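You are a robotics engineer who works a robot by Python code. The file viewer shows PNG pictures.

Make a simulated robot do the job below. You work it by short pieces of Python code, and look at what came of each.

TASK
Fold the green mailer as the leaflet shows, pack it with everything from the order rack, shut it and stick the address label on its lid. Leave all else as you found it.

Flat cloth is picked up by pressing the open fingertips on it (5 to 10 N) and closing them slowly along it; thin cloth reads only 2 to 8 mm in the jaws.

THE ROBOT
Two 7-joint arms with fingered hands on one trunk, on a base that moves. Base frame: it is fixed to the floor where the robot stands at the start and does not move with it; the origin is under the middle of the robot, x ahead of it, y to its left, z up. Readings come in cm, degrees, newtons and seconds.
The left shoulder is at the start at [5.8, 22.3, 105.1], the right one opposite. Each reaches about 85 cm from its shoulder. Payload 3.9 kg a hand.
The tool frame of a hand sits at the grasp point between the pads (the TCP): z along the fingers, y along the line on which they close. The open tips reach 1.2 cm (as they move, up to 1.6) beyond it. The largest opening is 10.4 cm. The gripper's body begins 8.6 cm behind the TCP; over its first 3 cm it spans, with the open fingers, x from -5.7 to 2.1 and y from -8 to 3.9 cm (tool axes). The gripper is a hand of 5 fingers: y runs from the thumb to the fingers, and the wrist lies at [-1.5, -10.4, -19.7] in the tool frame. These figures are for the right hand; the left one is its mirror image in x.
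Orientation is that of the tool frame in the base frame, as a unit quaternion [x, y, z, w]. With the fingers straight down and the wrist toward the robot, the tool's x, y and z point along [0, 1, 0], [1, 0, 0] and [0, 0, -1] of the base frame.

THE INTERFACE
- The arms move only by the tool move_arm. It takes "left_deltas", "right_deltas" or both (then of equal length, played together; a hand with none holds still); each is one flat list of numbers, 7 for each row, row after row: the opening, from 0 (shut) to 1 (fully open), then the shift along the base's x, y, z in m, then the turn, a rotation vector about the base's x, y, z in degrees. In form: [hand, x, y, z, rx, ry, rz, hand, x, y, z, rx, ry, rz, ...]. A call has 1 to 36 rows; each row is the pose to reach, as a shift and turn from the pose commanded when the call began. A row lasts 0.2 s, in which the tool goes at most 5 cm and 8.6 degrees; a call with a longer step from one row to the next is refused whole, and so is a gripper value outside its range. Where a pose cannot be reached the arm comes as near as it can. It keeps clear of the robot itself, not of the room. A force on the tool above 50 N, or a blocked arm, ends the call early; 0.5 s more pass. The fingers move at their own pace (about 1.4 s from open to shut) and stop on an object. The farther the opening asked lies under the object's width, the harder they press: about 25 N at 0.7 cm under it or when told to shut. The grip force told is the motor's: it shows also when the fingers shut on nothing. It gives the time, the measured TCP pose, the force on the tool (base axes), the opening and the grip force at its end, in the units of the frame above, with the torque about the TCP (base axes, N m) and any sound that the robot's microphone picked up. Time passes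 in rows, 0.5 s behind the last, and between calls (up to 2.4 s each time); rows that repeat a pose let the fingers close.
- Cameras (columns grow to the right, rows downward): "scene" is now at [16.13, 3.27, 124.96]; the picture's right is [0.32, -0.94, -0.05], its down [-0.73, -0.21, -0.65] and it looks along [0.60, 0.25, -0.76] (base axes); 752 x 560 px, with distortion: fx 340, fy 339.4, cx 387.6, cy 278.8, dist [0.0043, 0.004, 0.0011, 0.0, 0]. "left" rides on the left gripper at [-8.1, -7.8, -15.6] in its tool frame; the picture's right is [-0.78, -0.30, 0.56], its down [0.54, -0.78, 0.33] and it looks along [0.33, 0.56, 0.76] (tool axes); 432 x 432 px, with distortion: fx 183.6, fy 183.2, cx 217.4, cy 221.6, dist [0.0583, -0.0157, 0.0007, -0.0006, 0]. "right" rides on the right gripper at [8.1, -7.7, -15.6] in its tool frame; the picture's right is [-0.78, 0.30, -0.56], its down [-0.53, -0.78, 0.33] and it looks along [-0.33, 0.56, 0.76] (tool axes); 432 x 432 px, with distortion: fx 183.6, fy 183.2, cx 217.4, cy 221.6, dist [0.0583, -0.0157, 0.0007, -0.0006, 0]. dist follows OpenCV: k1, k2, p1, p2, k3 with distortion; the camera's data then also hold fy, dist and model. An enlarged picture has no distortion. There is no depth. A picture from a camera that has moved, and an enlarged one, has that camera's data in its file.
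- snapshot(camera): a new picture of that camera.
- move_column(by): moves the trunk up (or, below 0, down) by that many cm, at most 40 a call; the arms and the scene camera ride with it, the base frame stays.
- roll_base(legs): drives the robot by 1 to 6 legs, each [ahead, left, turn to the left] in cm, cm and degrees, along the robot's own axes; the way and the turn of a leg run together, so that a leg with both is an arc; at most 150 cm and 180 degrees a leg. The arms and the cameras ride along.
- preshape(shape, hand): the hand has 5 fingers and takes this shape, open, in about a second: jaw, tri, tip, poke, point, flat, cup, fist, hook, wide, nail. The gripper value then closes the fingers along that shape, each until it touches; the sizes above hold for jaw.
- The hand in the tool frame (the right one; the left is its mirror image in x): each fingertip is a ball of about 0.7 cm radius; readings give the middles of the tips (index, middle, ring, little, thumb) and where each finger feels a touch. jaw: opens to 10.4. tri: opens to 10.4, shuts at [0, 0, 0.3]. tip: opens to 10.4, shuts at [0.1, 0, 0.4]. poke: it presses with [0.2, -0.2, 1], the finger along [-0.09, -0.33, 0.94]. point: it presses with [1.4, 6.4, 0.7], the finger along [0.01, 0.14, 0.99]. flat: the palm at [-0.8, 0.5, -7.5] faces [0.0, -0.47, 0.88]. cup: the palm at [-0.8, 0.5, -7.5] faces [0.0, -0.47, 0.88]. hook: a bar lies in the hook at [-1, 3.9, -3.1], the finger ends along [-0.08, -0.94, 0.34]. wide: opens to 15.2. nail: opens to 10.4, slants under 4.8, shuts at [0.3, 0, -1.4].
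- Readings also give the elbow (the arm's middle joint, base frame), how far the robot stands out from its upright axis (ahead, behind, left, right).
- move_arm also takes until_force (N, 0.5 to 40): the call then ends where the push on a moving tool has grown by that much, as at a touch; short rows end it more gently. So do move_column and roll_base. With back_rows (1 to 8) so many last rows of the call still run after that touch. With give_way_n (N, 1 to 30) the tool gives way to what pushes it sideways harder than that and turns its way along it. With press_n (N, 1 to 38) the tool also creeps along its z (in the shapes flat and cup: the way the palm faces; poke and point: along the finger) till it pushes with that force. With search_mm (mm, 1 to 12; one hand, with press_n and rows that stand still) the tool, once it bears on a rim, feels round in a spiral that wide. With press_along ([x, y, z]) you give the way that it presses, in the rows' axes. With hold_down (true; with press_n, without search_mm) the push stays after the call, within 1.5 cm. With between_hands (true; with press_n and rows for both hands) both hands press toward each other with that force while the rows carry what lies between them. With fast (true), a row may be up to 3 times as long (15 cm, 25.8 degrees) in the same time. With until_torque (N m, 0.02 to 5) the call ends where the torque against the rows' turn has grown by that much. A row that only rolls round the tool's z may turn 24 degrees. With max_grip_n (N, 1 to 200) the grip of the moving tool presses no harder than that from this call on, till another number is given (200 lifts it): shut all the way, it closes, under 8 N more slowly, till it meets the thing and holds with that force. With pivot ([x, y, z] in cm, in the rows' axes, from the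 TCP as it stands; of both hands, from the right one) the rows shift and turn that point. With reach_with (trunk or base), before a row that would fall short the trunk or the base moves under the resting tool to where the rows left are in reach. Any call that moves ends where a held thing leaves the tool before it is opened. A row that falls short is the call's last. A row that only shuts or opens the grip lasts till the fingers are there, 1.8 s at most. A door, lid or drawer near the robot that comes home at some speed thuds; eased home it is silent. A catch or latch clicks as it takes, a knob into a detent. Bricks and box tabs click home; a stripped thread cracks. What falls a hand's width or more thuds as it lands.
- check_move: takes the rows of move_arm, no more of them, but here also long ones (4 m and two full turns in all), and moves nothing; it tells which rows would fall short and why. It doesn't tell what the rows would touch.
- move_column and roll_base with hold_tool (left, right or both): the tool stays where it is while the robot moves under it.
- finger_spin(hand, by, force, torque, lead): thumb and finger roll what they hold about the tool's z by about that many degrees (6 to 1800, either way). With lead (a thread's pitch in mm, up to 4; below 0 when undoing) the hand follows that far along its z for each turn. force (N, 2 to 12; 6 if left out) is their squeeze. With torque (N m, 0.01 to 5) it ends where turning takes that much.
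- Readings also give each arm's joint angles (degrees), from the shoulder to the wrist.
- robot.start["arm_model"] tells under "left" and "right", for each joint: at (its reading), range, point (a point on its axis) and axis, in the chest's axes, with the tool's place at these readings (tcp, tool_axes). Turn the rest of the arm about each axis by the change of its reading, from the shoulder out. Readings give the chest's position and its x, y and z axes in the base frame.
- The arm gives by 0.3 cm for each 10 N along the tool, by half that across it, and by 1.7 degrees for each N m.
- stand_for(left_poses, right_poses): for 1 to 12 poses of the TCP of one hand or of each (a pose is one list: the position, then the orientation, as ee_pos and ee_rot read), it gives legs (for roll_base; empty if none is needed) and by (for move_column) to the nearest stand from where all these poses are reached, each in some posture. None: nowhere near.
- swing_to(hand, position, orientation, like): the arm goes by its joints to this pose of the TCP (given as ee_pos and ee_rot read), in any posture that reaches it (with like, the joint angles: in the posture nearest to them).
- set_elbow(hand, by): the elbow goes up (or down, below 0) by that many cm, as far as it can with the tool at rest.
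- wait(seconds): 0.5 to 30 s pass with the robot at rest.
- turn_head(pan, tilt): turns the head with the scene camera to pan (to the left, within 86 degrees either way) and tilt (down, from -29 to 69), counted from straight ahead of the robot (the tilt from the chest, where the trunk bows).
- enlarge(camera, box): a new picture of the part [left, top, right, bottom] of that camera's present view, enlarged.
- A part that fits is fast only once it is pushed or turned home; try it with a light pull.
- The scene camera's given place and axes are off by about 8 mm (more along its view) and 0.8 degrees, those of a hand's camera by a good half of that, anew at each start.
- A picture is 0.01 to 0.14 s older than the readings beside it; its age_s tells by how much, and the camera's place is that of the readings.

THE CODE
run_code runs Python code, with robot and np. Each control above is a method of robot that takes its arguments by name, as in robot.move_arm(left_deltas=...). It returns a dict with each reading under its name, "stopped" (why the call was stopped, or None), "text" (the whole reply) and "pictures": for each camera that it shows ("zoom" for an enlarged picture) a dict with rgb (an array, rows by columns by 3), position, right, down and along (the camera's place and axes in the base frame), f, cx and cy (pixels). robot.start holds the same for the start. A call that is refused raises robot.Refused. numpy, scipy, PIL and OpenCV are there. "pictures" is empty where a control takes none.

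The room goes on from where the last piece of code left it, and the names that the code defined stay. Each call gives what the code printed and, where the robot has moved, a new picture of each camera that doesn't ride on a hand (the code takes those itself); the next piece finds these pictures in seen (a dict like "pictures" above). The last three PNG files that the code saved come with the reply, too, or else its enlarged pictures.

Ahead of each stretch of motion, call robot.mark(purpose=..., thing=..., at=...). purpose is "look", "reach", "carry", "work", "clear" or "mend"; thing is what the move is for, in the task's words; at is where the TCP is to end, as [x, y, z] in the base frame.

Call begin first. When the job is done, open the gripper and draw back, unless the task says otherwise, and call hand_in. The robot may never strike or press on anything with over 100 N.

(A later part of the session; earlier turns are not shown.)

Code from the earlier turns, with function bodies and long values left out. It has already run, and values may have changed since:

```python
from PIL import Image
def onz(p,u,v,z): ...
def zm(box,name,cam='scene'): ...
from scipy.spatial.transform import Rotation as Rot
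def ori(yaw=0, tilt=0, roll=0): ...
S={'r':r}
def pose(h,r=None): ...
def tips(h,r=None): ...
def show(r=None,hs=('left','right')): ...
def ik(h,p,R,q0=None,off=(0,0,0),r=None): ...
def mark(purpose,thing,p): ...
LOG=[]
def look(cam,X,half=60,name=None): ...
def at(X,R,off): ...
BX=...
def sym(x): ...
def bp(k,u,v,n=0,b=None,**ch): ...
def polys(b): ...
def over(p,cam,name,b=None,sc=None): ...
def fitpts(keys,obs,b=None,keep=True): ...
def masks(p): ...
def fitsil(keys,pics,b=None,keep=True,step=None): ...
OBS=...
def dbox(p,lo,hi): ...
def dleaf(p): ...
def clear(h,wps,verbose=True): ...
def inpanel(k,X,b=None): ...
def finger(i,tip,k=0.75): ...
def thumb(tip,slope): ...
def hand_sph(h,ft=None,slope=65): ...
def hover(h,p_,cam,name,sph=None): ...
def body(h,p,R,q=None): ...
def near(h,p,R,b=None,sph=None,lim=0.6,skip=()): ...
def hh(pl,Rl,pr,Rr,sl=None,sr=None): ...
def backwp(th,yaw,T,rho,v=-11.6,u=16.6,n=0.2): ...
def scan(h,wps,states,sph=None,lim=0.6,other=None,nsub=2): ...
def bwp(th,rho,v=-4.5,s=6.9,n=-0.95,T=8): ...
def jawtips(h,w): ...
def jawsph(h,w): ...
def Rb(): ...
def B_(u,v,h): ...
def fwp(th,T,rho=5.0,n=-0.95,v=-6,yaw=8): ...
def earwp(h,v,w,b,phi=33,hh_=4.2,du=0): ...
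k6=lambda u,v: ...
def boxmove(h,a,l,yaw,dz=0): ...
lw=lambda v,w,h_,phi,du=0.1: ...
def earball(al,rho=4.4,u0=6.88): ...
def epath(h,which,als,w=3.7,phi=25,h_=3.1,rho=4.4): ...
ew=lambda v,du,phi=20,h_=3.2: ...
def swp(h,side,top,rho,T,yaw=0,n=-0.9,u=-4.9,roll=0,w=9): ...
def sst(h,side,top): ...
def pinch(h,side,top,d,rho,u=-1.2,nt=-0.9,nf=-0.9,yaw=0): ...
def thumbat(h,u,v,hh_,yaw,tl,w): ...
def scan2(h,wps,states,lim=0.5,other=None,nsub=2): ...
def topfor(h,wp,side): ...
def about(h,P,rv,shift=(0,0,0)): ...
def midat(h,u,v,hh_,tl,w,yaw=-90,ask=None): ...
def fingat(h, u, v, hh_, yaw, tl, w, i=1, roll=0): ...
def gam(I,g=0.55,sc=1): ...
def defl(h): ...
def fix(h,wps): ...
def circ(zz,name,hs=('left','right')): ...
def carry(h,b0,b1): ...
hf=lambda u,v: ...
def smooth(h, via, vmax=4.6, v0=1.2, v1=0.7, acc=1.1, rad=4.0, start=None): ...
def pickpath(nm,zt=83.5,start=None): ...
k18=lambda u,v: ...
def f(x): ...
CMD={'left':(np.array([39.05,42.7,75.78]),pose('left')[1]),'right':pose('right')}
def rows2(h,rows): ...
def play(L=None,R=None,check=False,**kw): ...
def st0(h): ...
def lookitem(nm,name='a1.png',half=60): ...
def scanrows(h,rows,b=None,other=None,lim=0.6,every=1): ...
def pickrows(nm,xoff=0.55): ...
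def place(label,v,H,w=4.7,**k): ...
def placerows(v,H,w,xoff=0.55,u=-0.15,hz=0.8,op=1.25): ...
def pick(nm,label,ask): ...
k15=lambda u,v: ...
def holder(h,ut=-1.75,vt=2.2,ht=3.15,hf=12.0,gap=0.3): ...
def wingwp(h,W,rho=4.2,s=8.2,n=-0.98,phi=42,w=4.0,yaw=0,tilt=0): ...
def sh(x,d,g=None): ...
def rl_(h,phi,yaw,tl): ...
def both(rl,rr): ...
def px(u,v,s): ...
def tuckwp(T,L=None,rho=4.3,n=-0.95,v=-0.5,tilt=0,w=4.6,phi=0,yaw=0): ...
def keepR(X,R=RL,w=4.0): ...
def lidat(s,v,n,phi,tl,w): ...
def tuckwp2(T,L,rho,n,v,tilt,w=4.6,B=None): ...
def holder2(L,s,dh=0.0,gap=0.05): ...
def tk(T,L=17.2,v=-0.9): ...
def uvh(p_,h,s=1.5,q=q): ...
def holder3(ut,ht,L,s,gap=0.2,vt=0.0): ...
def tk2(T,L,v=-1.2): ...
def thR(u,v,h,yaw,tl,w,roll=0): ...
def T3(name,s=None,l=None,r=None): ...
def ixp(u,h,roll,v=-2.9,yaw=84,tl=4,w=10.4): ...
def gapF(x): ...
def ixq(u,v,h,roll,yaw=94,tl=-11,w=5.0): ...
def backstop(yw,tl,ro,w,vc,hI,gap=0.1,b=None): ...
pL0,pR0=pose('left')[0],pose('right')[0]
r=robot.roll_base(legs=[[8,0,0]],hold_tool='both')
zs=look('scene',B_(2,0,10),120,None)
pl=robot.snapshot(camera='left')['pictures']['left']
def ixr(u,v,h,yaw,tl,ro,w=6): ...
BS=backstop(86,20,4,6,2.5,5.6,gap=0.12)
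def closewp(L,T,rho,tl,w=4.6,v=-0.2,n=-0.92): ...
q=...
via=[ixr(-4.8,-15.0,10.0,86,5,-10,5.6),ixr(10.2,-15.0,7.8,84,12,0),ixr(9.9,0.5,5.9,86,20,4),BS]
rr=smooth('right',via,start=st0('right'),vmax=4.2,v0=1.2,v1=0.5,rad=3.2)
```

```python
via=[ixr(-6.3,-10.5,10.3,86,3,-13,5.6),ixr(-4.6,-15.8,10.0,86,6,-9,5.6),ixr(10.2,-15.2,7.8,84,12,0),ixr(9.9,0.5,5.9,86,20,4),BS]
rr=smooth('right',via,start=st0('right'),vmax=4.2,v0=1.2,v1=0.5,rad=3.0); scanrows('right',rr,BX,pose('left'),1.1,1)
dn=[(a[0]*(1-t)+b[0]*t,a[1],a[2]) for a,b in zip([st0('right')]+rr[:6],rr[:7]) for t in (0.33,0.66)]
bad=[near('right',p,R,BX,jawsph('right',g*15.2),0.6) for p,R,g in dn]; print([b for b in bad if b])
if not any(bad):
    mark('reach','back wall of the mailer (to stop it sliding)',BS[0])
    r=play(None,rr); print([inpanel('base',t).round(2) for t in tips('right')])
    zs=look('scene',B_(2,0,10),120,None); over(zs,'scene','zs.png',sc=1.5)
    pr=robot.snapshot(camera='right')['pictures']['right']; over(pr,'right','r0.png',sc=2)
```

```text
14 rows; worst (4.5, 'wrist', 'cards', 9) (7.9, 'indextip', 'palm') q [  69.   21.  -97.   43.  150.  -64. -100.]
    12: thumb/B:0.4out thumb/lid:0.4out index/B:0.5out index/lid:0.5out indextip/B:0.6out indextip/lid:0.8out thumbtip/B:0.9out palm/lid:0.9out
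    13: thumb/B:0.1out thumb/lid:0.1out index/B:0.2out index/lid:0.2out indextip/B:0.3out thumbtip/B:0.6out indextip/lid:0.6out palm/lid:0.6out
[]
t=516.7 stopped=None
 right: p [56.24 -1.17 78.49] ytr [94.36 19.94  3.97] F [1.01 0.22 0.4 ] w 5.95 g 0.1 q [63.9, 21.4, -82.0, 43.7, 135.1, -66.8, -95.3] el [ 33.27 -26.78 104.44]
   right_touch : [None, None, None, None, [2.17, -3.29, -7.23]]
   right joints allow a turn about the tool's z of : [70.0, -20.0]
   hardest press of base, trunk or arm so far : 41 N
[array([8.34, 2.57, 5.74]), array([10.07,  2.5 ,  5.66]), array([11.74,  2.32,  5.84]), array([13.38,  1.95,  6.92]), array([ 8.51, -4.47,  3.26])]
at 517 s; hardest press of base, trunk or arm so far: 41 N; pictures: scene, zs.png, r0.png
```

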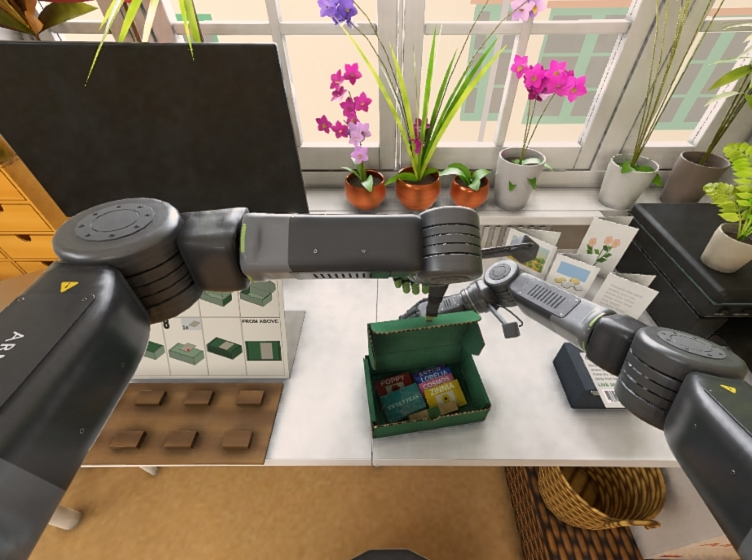

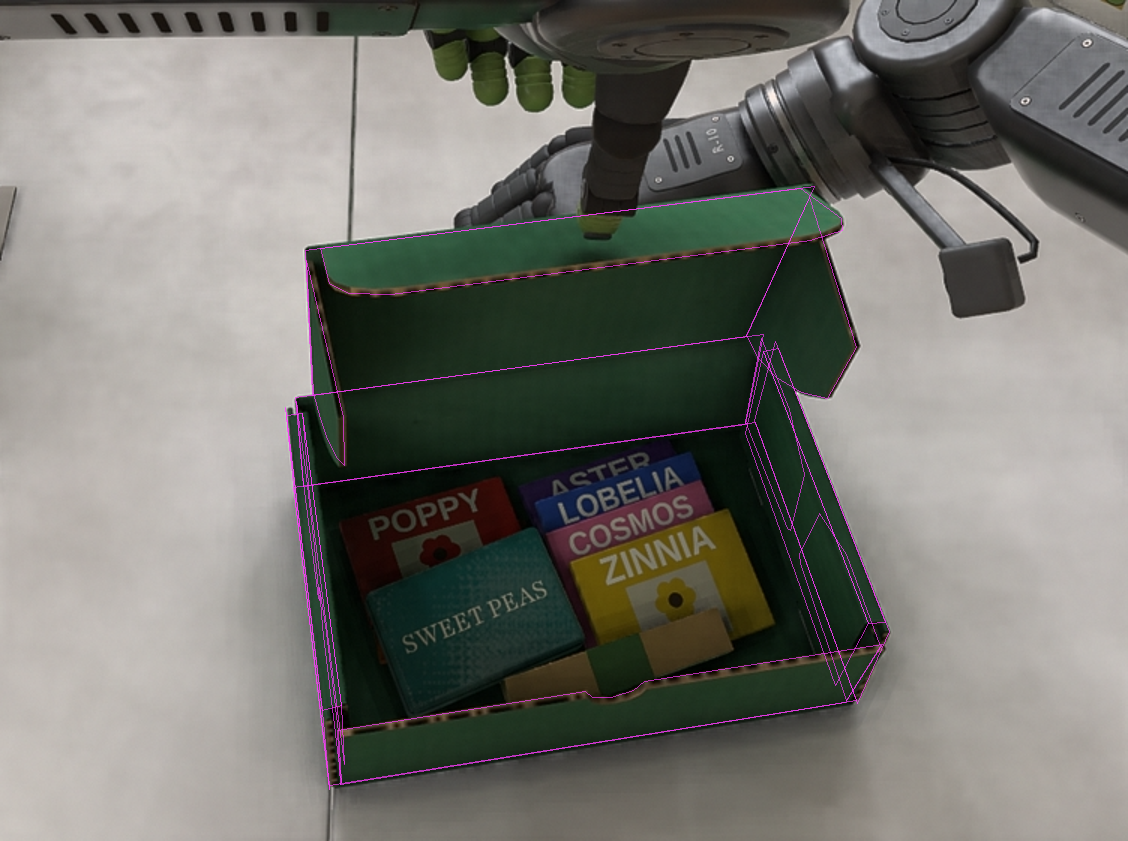

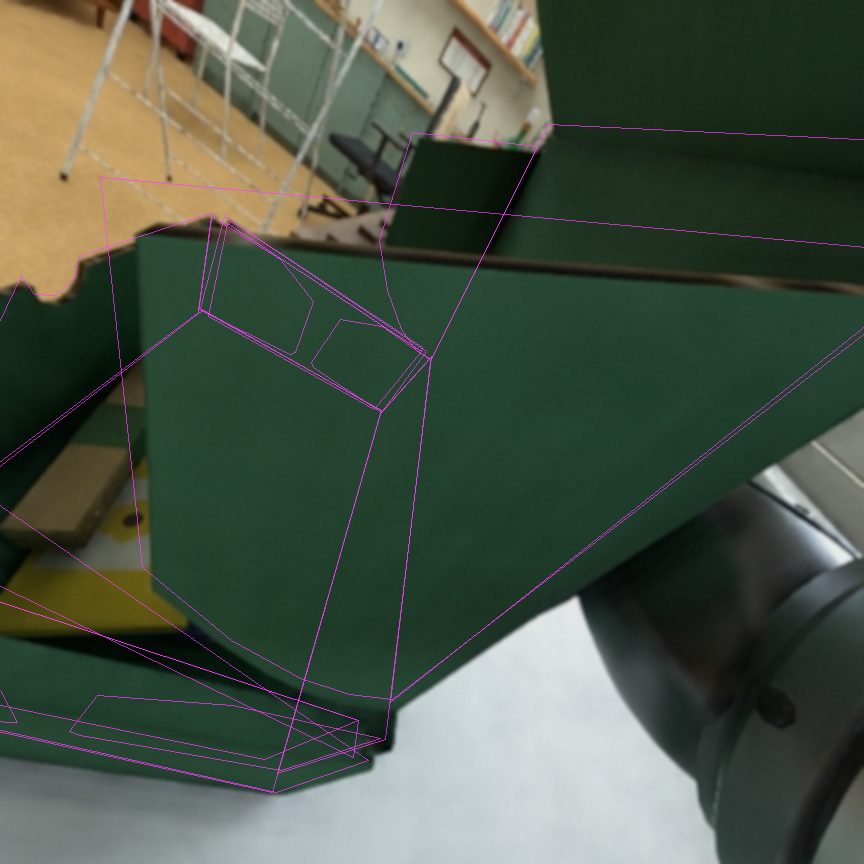

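```python
def closewp(L,T,tl,phi=0,w=4.6,v=-0.2,n=-0.92,rho=None,b=None):
    rho=rho or 4.95-0.72*np.radians(L+T-61.5-tl)
    R=Rb()*Rot.from_rotvec([-phi,0,0],degrees=True)*ori(0,tl); return (at(bp('T',26.25+rho,v,n,b,T=T,lid=L),R,jawtips('left',w)[4]),R,w/15.2)
PATH=[(15,48,0,0),(22,55,2,1),(28,61,5,2),(34,68,9,3),(44,80,17,5),(56,92,27,7),(63,97,32,8),(69,97,36,8),(73,96,38,8)]
q=np.array(S['r']['left_joint angles']); pR,RR=pose('right')
for L,T,tl,ph in PATH:
    p,R,g=closewp(L,T,tl,ph); q,e,_=ik('left',p,R,q); b=dict(BX,lid=L,T=T)
    print(L,T,p.round(1),q.round(),round(e,1),' '.join(x for x in near('left',p,R,b,jawsph('left',4.6),1.2).split() if '/T' not in x),hh(p,R,pR,RR,jawsph('left',4.6),jawsph('right',6)))
rl=smooth('left',[closewp(*x) for x in PATH],start=st0('left'),vmax=1.6,v0=0.8,v1=0.6,rad=0.8)
play(rl,None,check=True)
```

```text
15 48 [51.6 -1.  96.7] [ 90.   6. -92.  95.  51. -93.  98.] 0.0  (7.4, 'indextip', 'palm')
22 55 [49.5 -1.3 95.3] [ 89.   6. -94. 100.  48. -94. 103.] 0.0  (6.8, 'indextip', 'palm')
28 61 [47.9 -1.5 94.1] [ 87.   5. -97. 104.  43. -96. 109.] 0.0  (6.6, 'indextip', 'palm')
34 68 [46.6 -1.7 92.6] [  86.    4. -100.  108.   38.  -99.  114.] 0.0 middletip/lid:0.8out indextip/lid:0.9out ringtip/lid:1.0out (6.6, 'indextip', 'palm')
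44 80 [44.9 -1.9 90. ] [  82.    1. -107.  110.   27. -103.  123.] 0.0 middletip/lid:0.4out indextip/lid:0.5out ringtip/lid:0.5out index/lid:1.0out middle/lid:1.0out ring/lid:1.0out littletip/lid:1.0out (6.8, 'indextip', 'palm')
56 92 [43.8 -1.9 87.1] [  78.   -3. -116.  109.   15. -110.  131.] 0.0 middletip/lid:0.2out ringtip/lid:0.2out indextip/lid:0.3out littletip/lid:0.6out middle/lid:0.8out ring/lid:0.8out index/lid:0.9out little/lid:0.9out (7.3, 'index2', 'palm')
63 97 [43.4 -1.9 85.5] [  75.   -6. -121.  106.   10. -113.  135.] 0.0 middletip/lid:0.1out ringtip/lid:0.1out indextip/lid:0.3out littletip/lid:0.4out ring/lid:0.6out middle/lid:0.7out little/lid:0.8out index/lid:0.9out (7.6, 'index2', 'palm')
69 97 [43.  -2.  84.2] [  80.  -14. -132.  103.   19. -113.  148.] 0.0 middletip/lid:-0.0out ringtip/lid:-0.0out indextip/lid:0.2out littletip/lid:0.4out middle/lid:0.6out ring/lid:0.6out index/lid:0.8out little/lid:0.8out (8.1, 'index2', 'palm')
73 96 [42.8 -2.  83.3] [  81.  -18. -136.  101.   22. -113.  154.] 0.0 middletip/lid:-0.1out ringtip/lid:-0.1out indextip/lid:0.1out littletip/lid:0.3out middle/lid:0.5out ring/lid:0.5out index/lid:0.7out little/lid:0.7out thumbtip/F:0.8in thumb/F:1.1out (8.4, 'index2', 'palm')
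13 rows: every row is in reach
left
at 517 s; hardest press of base, trunk or arm so far: 41 N; pictures: scene
```

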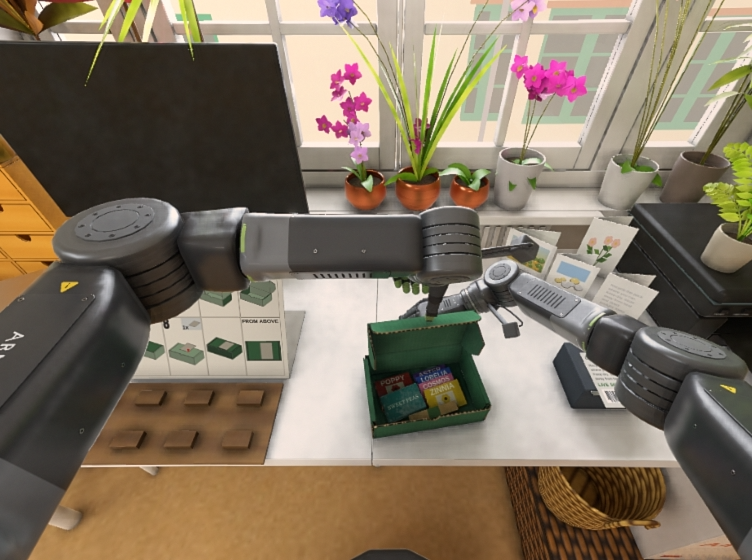

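```python
def closewp(L,T,tl,yw=0,w=4.6,v=-0.2,n=-0.92,rho=None,b=None):
    rho=rho or 4.95-0.72*np.radians(L+T-61.5-tl)
    R=Rb()*ori(yw,tl); return (at(bp('T',26.25+rho,v,n,b,T=T,lid=L),R,jawtips('left',w)[4]),R,w/15.2)
PATH=[(15,48,0,-3),(22,55,2,-6),(28,61,5,-9),(34,68,9,-12),(44,80,17,-15),(56,92,27,-16),(63,97,32,-16),(69,97,36,-16),(73,96,38,-16)]
q=np.array(S['r']['left_joint angles'])
for L,T,tl,ph in PATH[3:]:
    p,R,g=closewp(L,T,tl,ph); q,e,_=ik('left',p,R,q); b=dict(BX,lid=L,T=T)
    print(L,T,q.round(),round(e,1),' '.join(x for x in near('left',p,R,b,jawsph('left',4.6),0.8).split() if '/T' not in x),hh(p,R,pR,RR,jawsph('left',4.6),jawsph('right',6)))
via=[closewp(*x) for x in PATH[:5]]
rl=smooth('left',via,start=st0('left'),vmax=1.3,v0=0.8,v1=0.6,rad=0.8)
mark('work','lid',via[-1][0])
r=play(rl,None,until_force=10); show()
b=dict(BX,lid=44,T=78)
zs=look('scene',B_(0,0,8),120,None); over(zs,'scene','zs.png',b,sc=1.5)
pl=robot.snapshot(camera='left')['pictures']['left']; over(pl,'left','l0.png',b,sc=2)
pr=robot.snapshot(camera='right')['pictures']['right']; over(pr,'right','r0.png',b,sc=2)
```

```text
34 68 [  86.    6. -100.  109.   36.  -91.  104.] 0.0 indextip/lid:0.7out (6.5, 'middletip', 'palm')
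44 80 [  84.    5. -108.  113.   23.  -94.  110.] 0.0 indextip/lid:0.2out middletip/lid:0.5out index/lid:0.7out (6.6, 'middle2', 'palm')
56 92 [  79.    1. -117.  113.    8.  -99.  117.] 0.0 indextip/lid:0.1out middletip/lid:0.3out index/lid:0.6out (6.9, 'middle2', 'palm')
63 97 [  77.   -1. -122.  111.    2. -102.  120.] 0.0 indextip/lid:0.1out middletip/lid:0.3out index/lid:0.6out ringtip/lid:0.7out (7.2, 'middle2', 'palm')
69 97 [  74.   -2. -126.  108.   -3. -105.  123.] 0.0 indextip/lid:0.0out middletip/lid:0.2out index/lid:0.6out ringtip/lid:0.6out (7.6, 'middle2', 'palm')
73 96 [  73.   -3. -128.  107.   -6. -106.  124.] 0.0 indextip/lid:-0.0out middletip/lid:0.1out index/lid:0.5out ringtip/lid:0.5out middle/lid:0.7out (7.9, 'middle2', 'palm')
t=521.6 stopped=None
 left: p [44.66 -2.64 90.12] ytr [-6.51 16.82 -0.02] F [-1.34 -0.64  3.2 ] w 4.67 g 0.0 q [84.3, 4.6, -107.4, 113.6, 24.3, -94.2, 109.8] el [ 38.44  28.48 113.65]
   left_touch : [None, None, None, None, [0.6, -3.52, 1.1]]
   left joints allow a turn about the tool's z of : [100.0, -70.0]
   hardest press of base, trunk or arm so far : 41 N
  off left [-0.31  0.05  0.08]
t=521.6 stopped=None
 left: p [44.66 -2.64 90.12] ytr [-6.51 16.82 -0.02] F [-1.34 -0.64  3.2 ] w 4.67 g 0.0 q [84.3, 4.6, -107.4, 113.6, 24.3, -94.2, 109.8] el [ 38.44  28.48 113.65]
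 right: p [56.21 -1.15 78.53] ytr [94.48 19.94  3.94] F [ 1.01 -0.82 -0.2 ] w 5.9 g 0.2 q [64.2, 21.8, -82.0, 44.5, 135.1, -66.7, -94.9] el [ 33.48 -26.93 104.16]
   left_touch : [None, None, None, None, [0.6, -3.52, 1.1]]
   left joints allow a turn about the tool's z of : [100.0, -70.0]
   hardest press of base, trunk or arm so far : 41 N
at 522 s; hardest press of base, trunk or arm so far: 41 N; pictures: scene, zs.png, l0.png, r0.png
```

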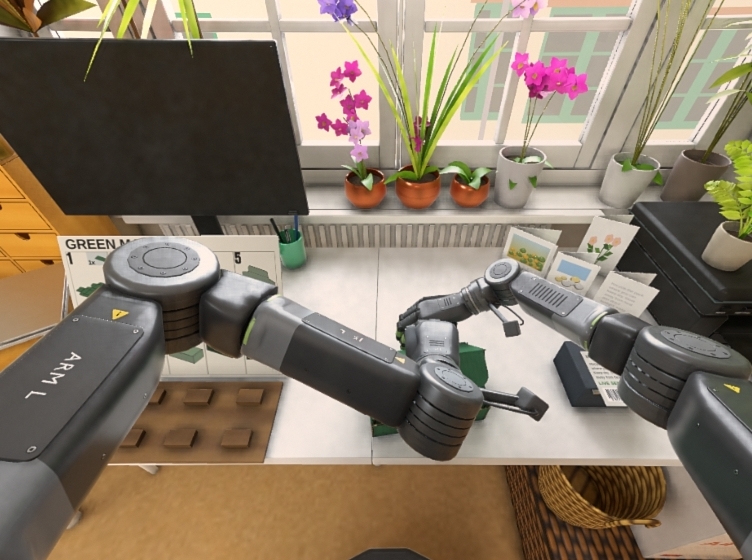

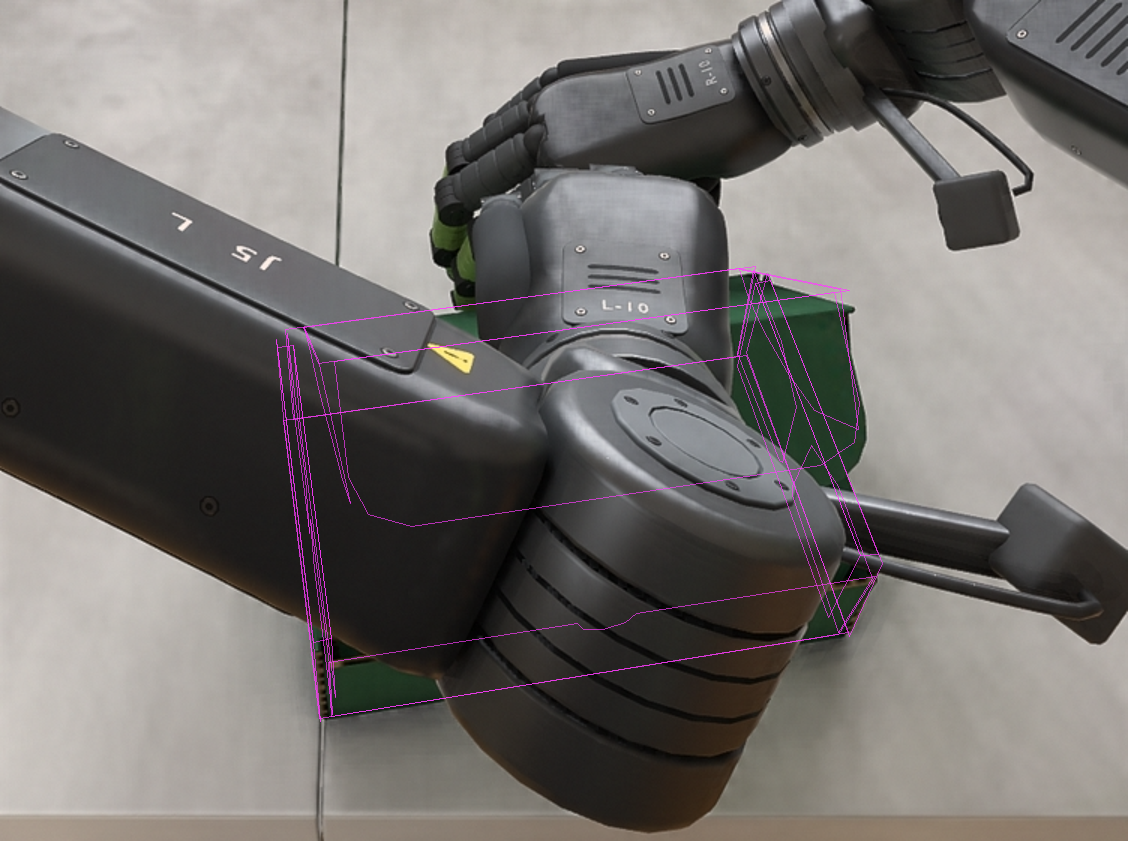

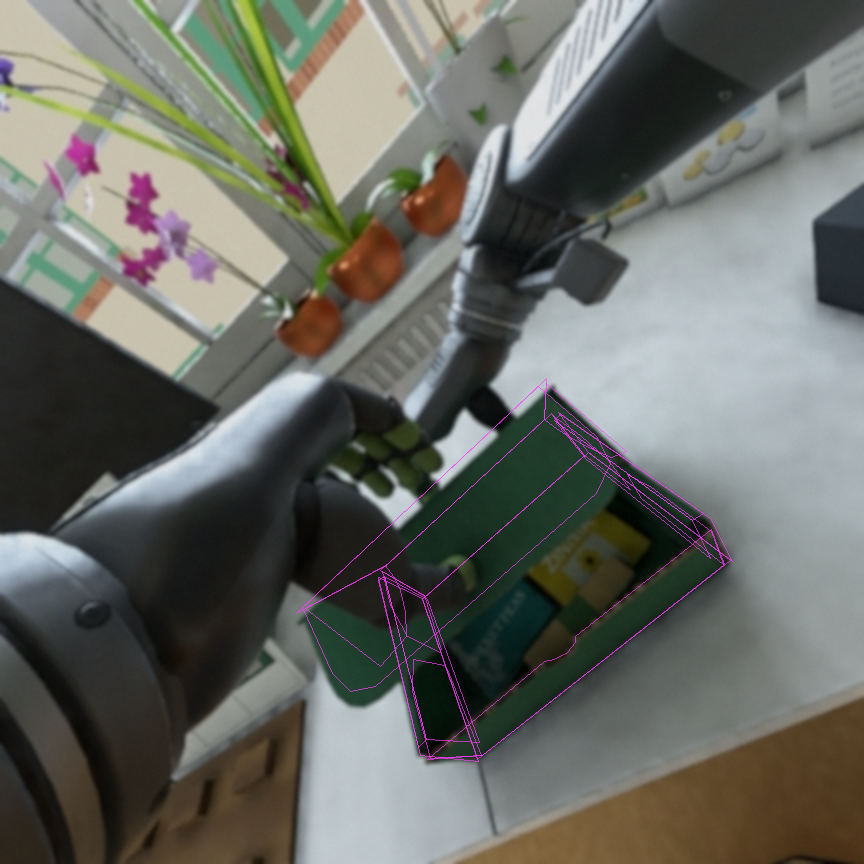

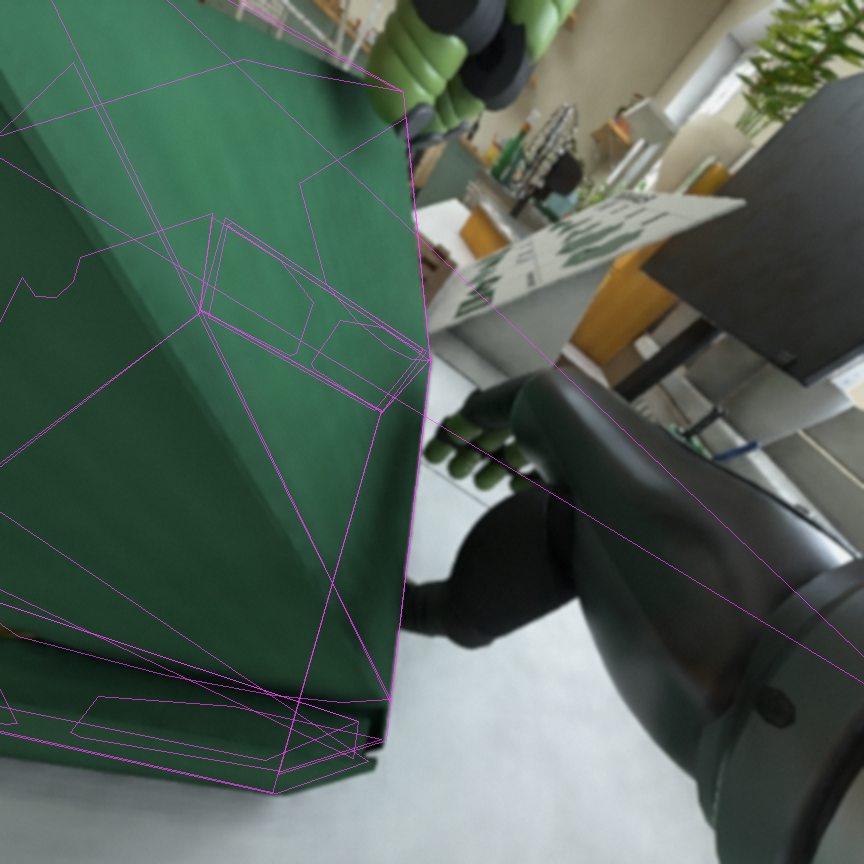

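```python
obs=[(zs,'scene',k,uv,px(*p_,1.5)) for k,uv,p_ in [('OL',(-6.85,11),(322,718)),('lid',(26.25,-9.78),(853,309))]]
obs+=[(pl,'left',k,uv,px(*p_,2)) for k,uv,p_ in [('lid',(26.25,-9.78),(552,387)),('lid',(26.25,9.78),(301,621)),('T',(31.5,8.7),(350,703)),('T',(31.5,-8.7),(615,480)),('OR',(-6.85,-11),(728,562)),('OL',(-6.85,11),(480,762))]]
BX.update(lid=47,T=72); fitpts(['lid','T'],obs)
print('thumb',inpanel('T',tips('left')[4]).round(2),[inpanel('lid',t).round(2) for t in tips('left')[:3]])
zr=zm([0,250,200,432],None,'right') if False else look('right',B_(2.5,-10.3,6.8),110); Image.fromarray((255*(zr['rgb']/255.)**0.5).astype('u1')).resize((1000,1000),Image.BICUBIC).save('zr.png')
zl=look('left',B_(-2,-9,7),55); over(dict(zl,rgb=(255*(zl['rgb']/255.)**0.5).astype('u1')),'left','zl.png',sc=2.2)
zl=look('left',B_(-3,8,7),55); over(dict(zl,rgb=(255*(zl['rgb']/255.)**0.5).astype('u1')),'left','zl2.png',sc=2.2)
```

```text
{'lid': 46.58, 'T': 71.52} res [-1.  3. -1. -1.  1. -0.  0.  0.  1.  1.  3. -4.  2. -0. -1. -0.]
thumb [30.45  0.01 -0.89] [array([25.97, -2.16, -1.48]), array([25.6 , -0.55, -1.9 ]), array([25.65,  1.12, -2.46])]
at 522 s; hardest press of base, trunk or arm so far: 41 N; pictures: zr.png, zl.png, zl2.png
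```

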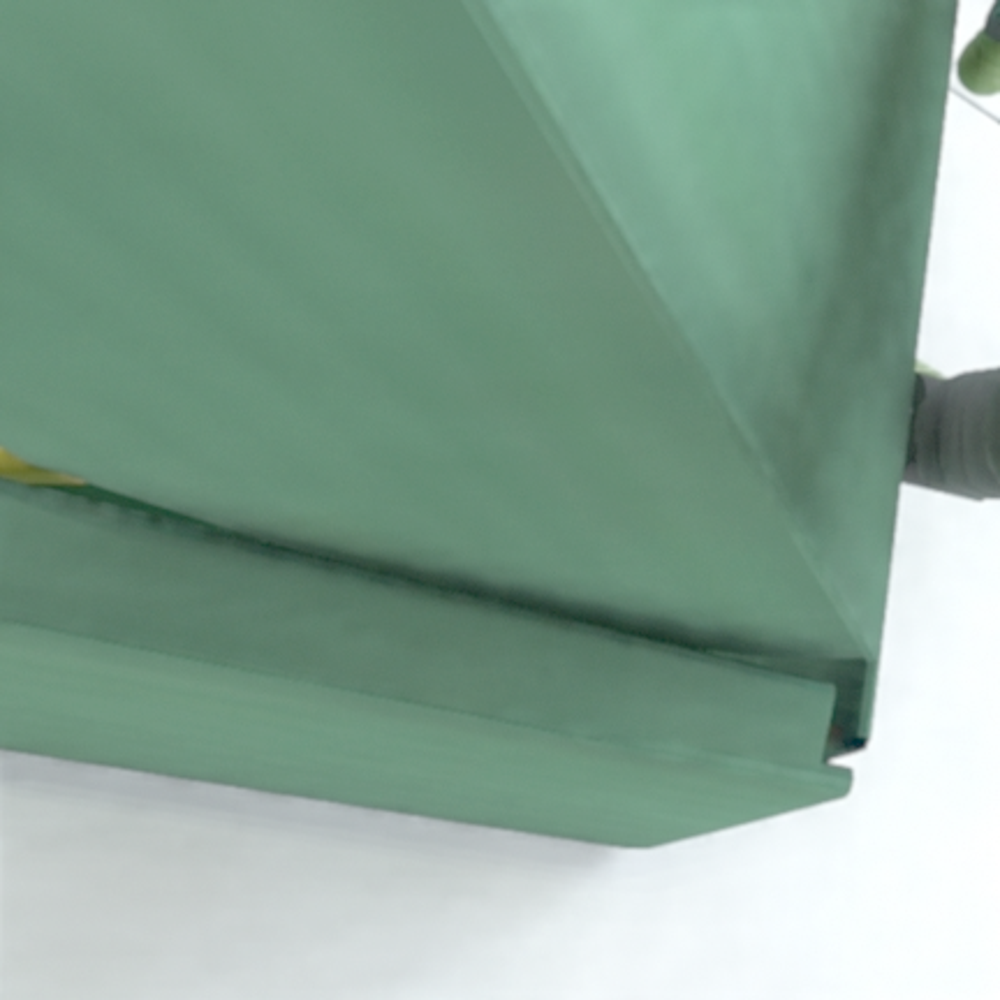

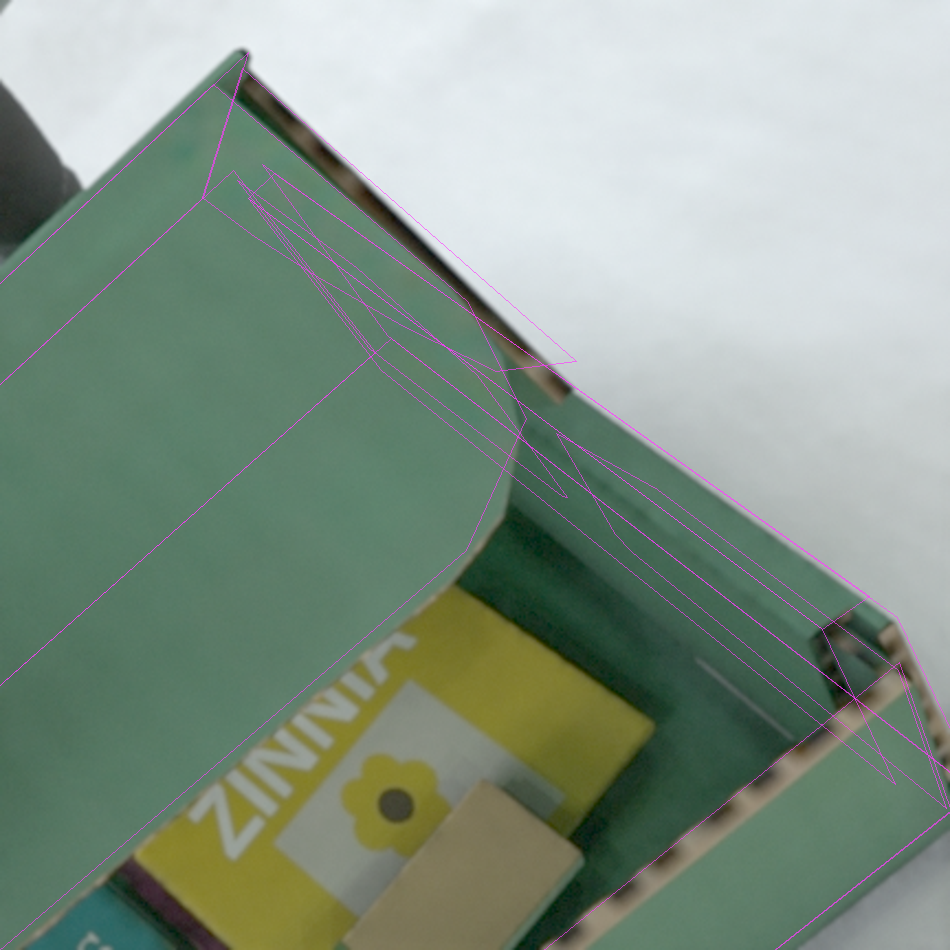

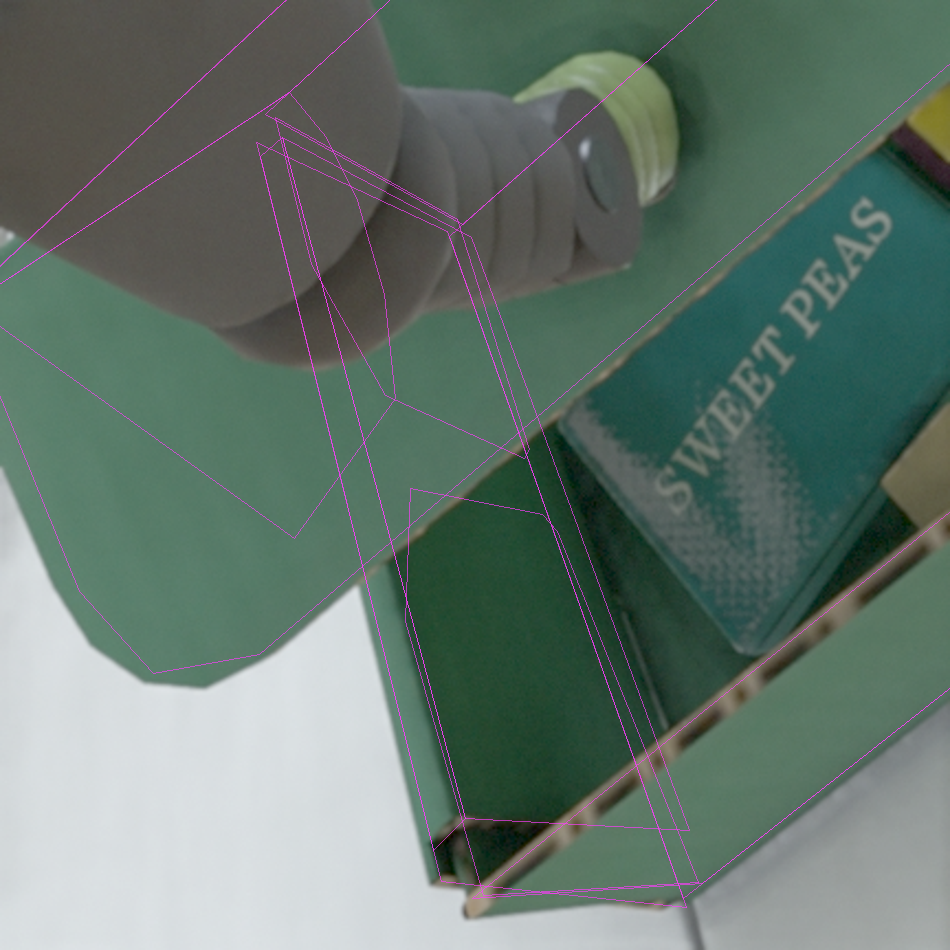

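```python
BX['WR']=88
via=[closewp(51,88,21,-15.5,rho=4.1),closewp(56,97,26,-16,rho=4.0),closewp(61,104,30,-16,rho=3.9)]
rl=smooth('left',via,start=st0('left'),vmax=0.9,v0=0.6,v1=0.5,rad=0.6)
mark('work','lid',via[-1][0])
r=play(rl,None,until_force=9); show()
b=dict(BX,lid=62,T=95)
pl=robot.snapshot(camera='left')['pictures']['left']; 
zl=look('left',B_(-5,0,8),125); over(dict(zl,rgb=(255*(zl['rgb']/255.)**0.6).astype('u1')),'left','zl.png',b,sc=2.4)
zs=look('scene',B_(0,0,8),120,None); over(zs,'scene','zs.png',b,sc=1.5)
pr=robot.snapshot(camera='right')['pictures']['right']; over(pr,'right','r0.png',b,sc=2)
```

```text
t=523.8 stopped=None
 left: p [43.73 -2.79 85.84] ytr [-7.9  29.66 -0.2 ] F [-1.97 -0.66  0.8 ] w 4.58 g 0.0 q [76.3, 1.4, -118.8, 111.6, 2.8, -100.1, 117.1] el [ 37.16  27.18 108.91]
   left_touch : [None, None, None, None, [0.52, -3.44, 1.13]]
   right_touch : [[1.22, 3.78, -0.02], None, None, None, [0.88, -4.41, -2.8]]
   left joints allow a turn about the tool's z of : [170.0, -30.0]
   hardest press of base, trunk or arm so far : 41 N
  off left [-0.42 -0.02  0.08]
t=523.8 stopped=None
 left: p [43.73 -2.79 85.84] ytr [-7.9  29.66 -0.2 ] F [-1.97 -0.66  0.8 ] w 4.58 g 0.0 q [76.3, 1.4, -118.8, 111.6, 2.8, -100.1, 117.1] el [ 37.16  27.18 108.91]
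 right: p [56.25 -1.19 78.54] ytr [94.58 19.85  4.06] F [ 2.88 -0.13  0.1 ] w 6.04 g 0.0 q [64.2, 21.4, -81.9, 43.7, 135.1, -67.1, -95.3] el [ 33.76 -26.96 104.46]
   left_touch : [None, None, None, None, [0.52, -3.44, 1.13]]
   right_touch : [[1.22, 3.78, -0.02], None, None, None, [0.88, -4.41, -2.8]]
   left joints allow a turn about the tool's z of : [170.0, -30.0]
   hardest press of base, trunk or arm so far : 41 N
at 524 s; hardest press of base, trunk or arm so far: 41 N; pictures: scene, zl.png, zs.png, r0.png
```

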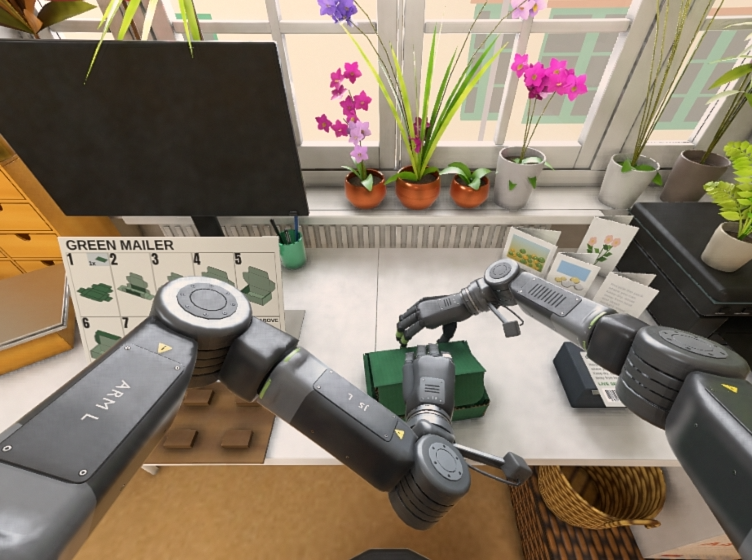

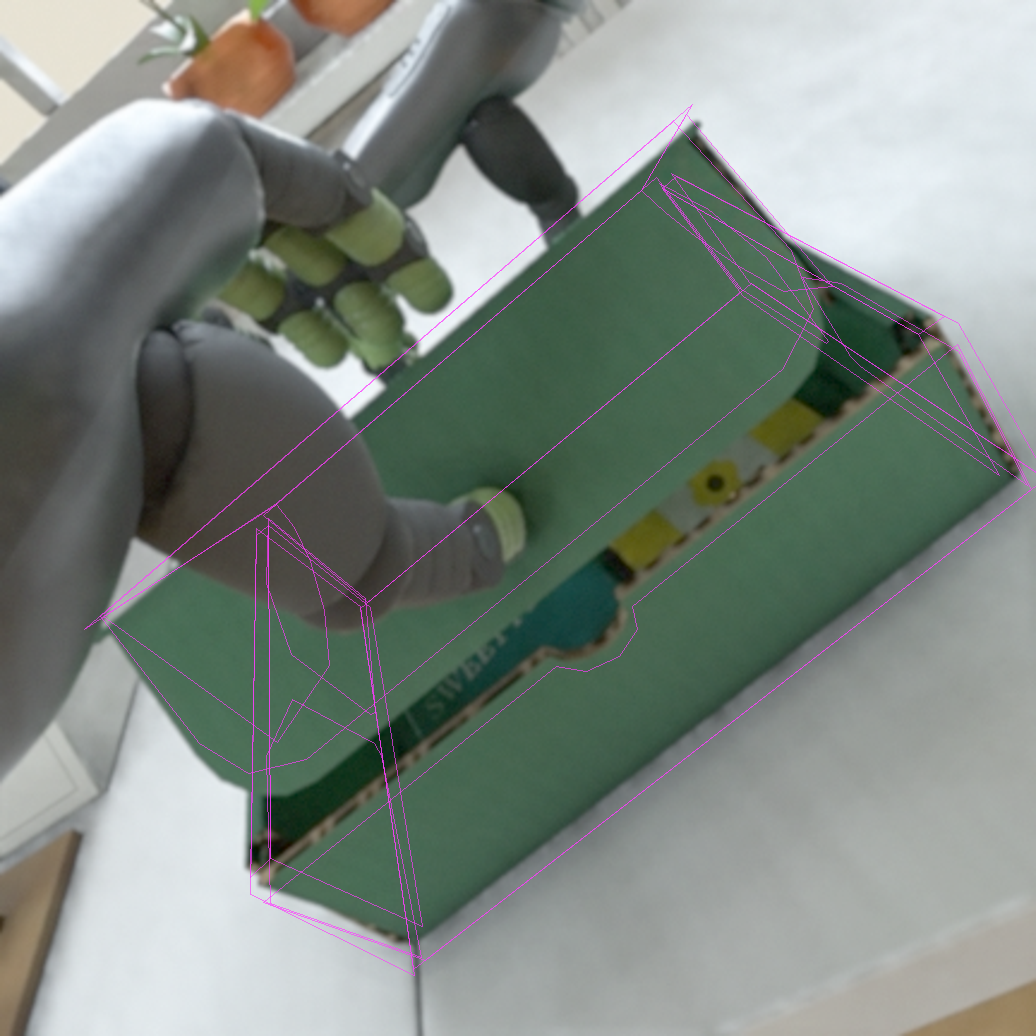

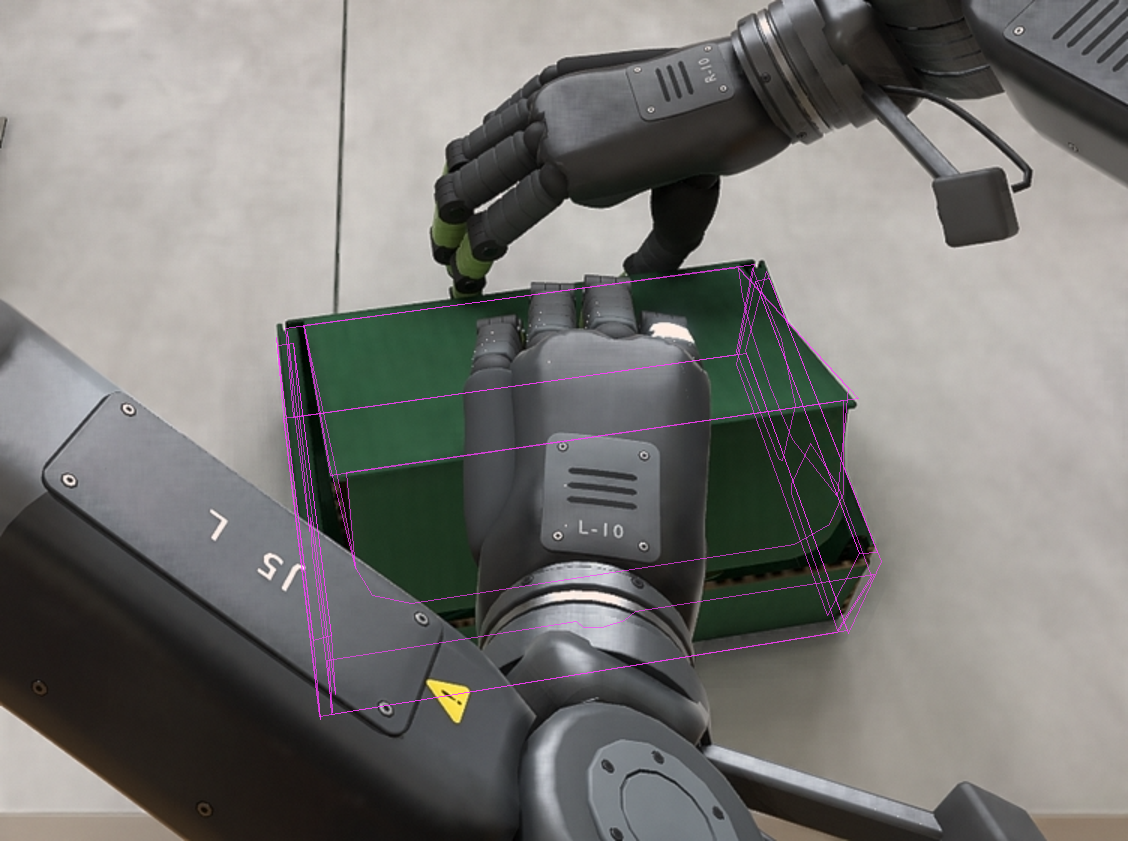

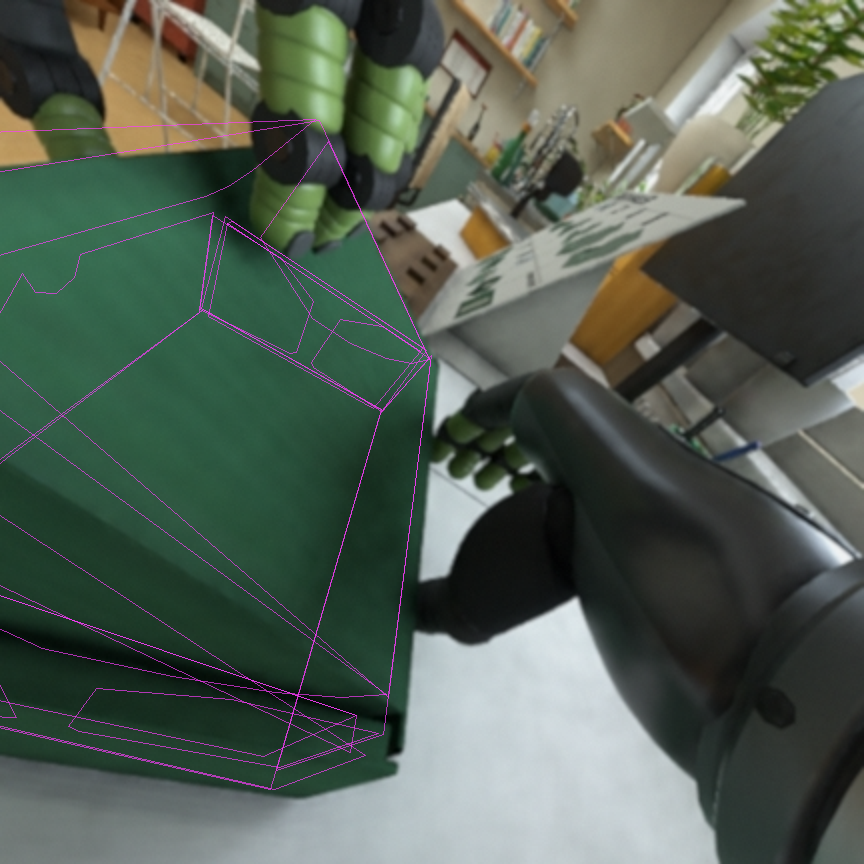

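```python
obs=[(zs,'scene',k,uv,px(*p_,1.5)) for k,uv,p_ in [('lid',(26.25,-9.78),(855,405)),('lid',(26.25,9.78),(332,477)),('B',(13.2,10.55),(287,324)),('B',(13.2,-10.55),(753,262)),('OR',(-6.85,-11),(843,620)),('F',(-13.15,-10.55),(866,553))]]
obs+=[(zl,'left',k,uv,px(*p_,2.4)) for k,uv,p_ in [('lid',(26.25,-9.78),(697,125)),('lid',(26.25,9.78),(104,627)),('T',(31.6,8.7),(222,778)),('T',(32.2,7.3),(316,785)),('T',(32.2,-7.3),(795,392)),('OR',(-6.85,-11),(1017,474)),('OL',(-6.85,11),(410,942)),('F',(-13.15,10.55),(260,878)),('F',(-13.15,-10.55),(934,330)),('F',(-13.15,1.15),(543,650)),('F',(-13.15,-1.15),(617,590))]]
BX.update(lid=64,T=90); fitpts(['a','l','yaw','lid','T','F','B'],obs)
print('tip',inpanel('base',bp('T',32.2,0,-0.2)).round(2),'wall',inpanel('base',bp('F',-13.15,3,0)).round(2),'thumb',inpanel('T',tips('left')[4]).round(2),inpanel('base',tips('left')[4]).round(2),[inpanel('lid',t).round(2) for t in tips('left')[:3]])
over(dict(zl,rgb=(255*(zl['rgb']/255.)**0.6).astype('u1')),'left','zl.png',sc=2.4)
z2=look('scene',B_(-6.5,-7,7),30); over(dict(z2,rgb=(255*(z2['rgb']/255.)**0.6).astype('u1')),'scene','zs2.png',sc=1.4)
```

```text
{'a': 48.14, 'l': -1.24, 'yaw': 8.03, 'lid': 60.27, 'T': 88.29, 'F': 84.38, 'B': 89.3} res [-0. -0. -2.  0. -1. -2.  0. -1. -1. -1.  0.  5.  1. -2. -4.  3. 13.  6. -2. -2.  1. -1.  3. -2. -1.  1.  0. -2. -0.  3.  1. -1.  0. -1.]
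tip [-7.79 -0.    8.16] wall [-7.35  3.    6.4 ] thumb [30.   -0.21 -0.86] [-7.18 -0.21 10.37] [array([24.32, -2.24, -1.37]), array([23.84, -0.64, -1.69]), array([23.75,  1.05, -2.19])]
at 524 s; hardest press of base, trunk or arm so far: 41 N; pictures: zl.png, zs2.png
```

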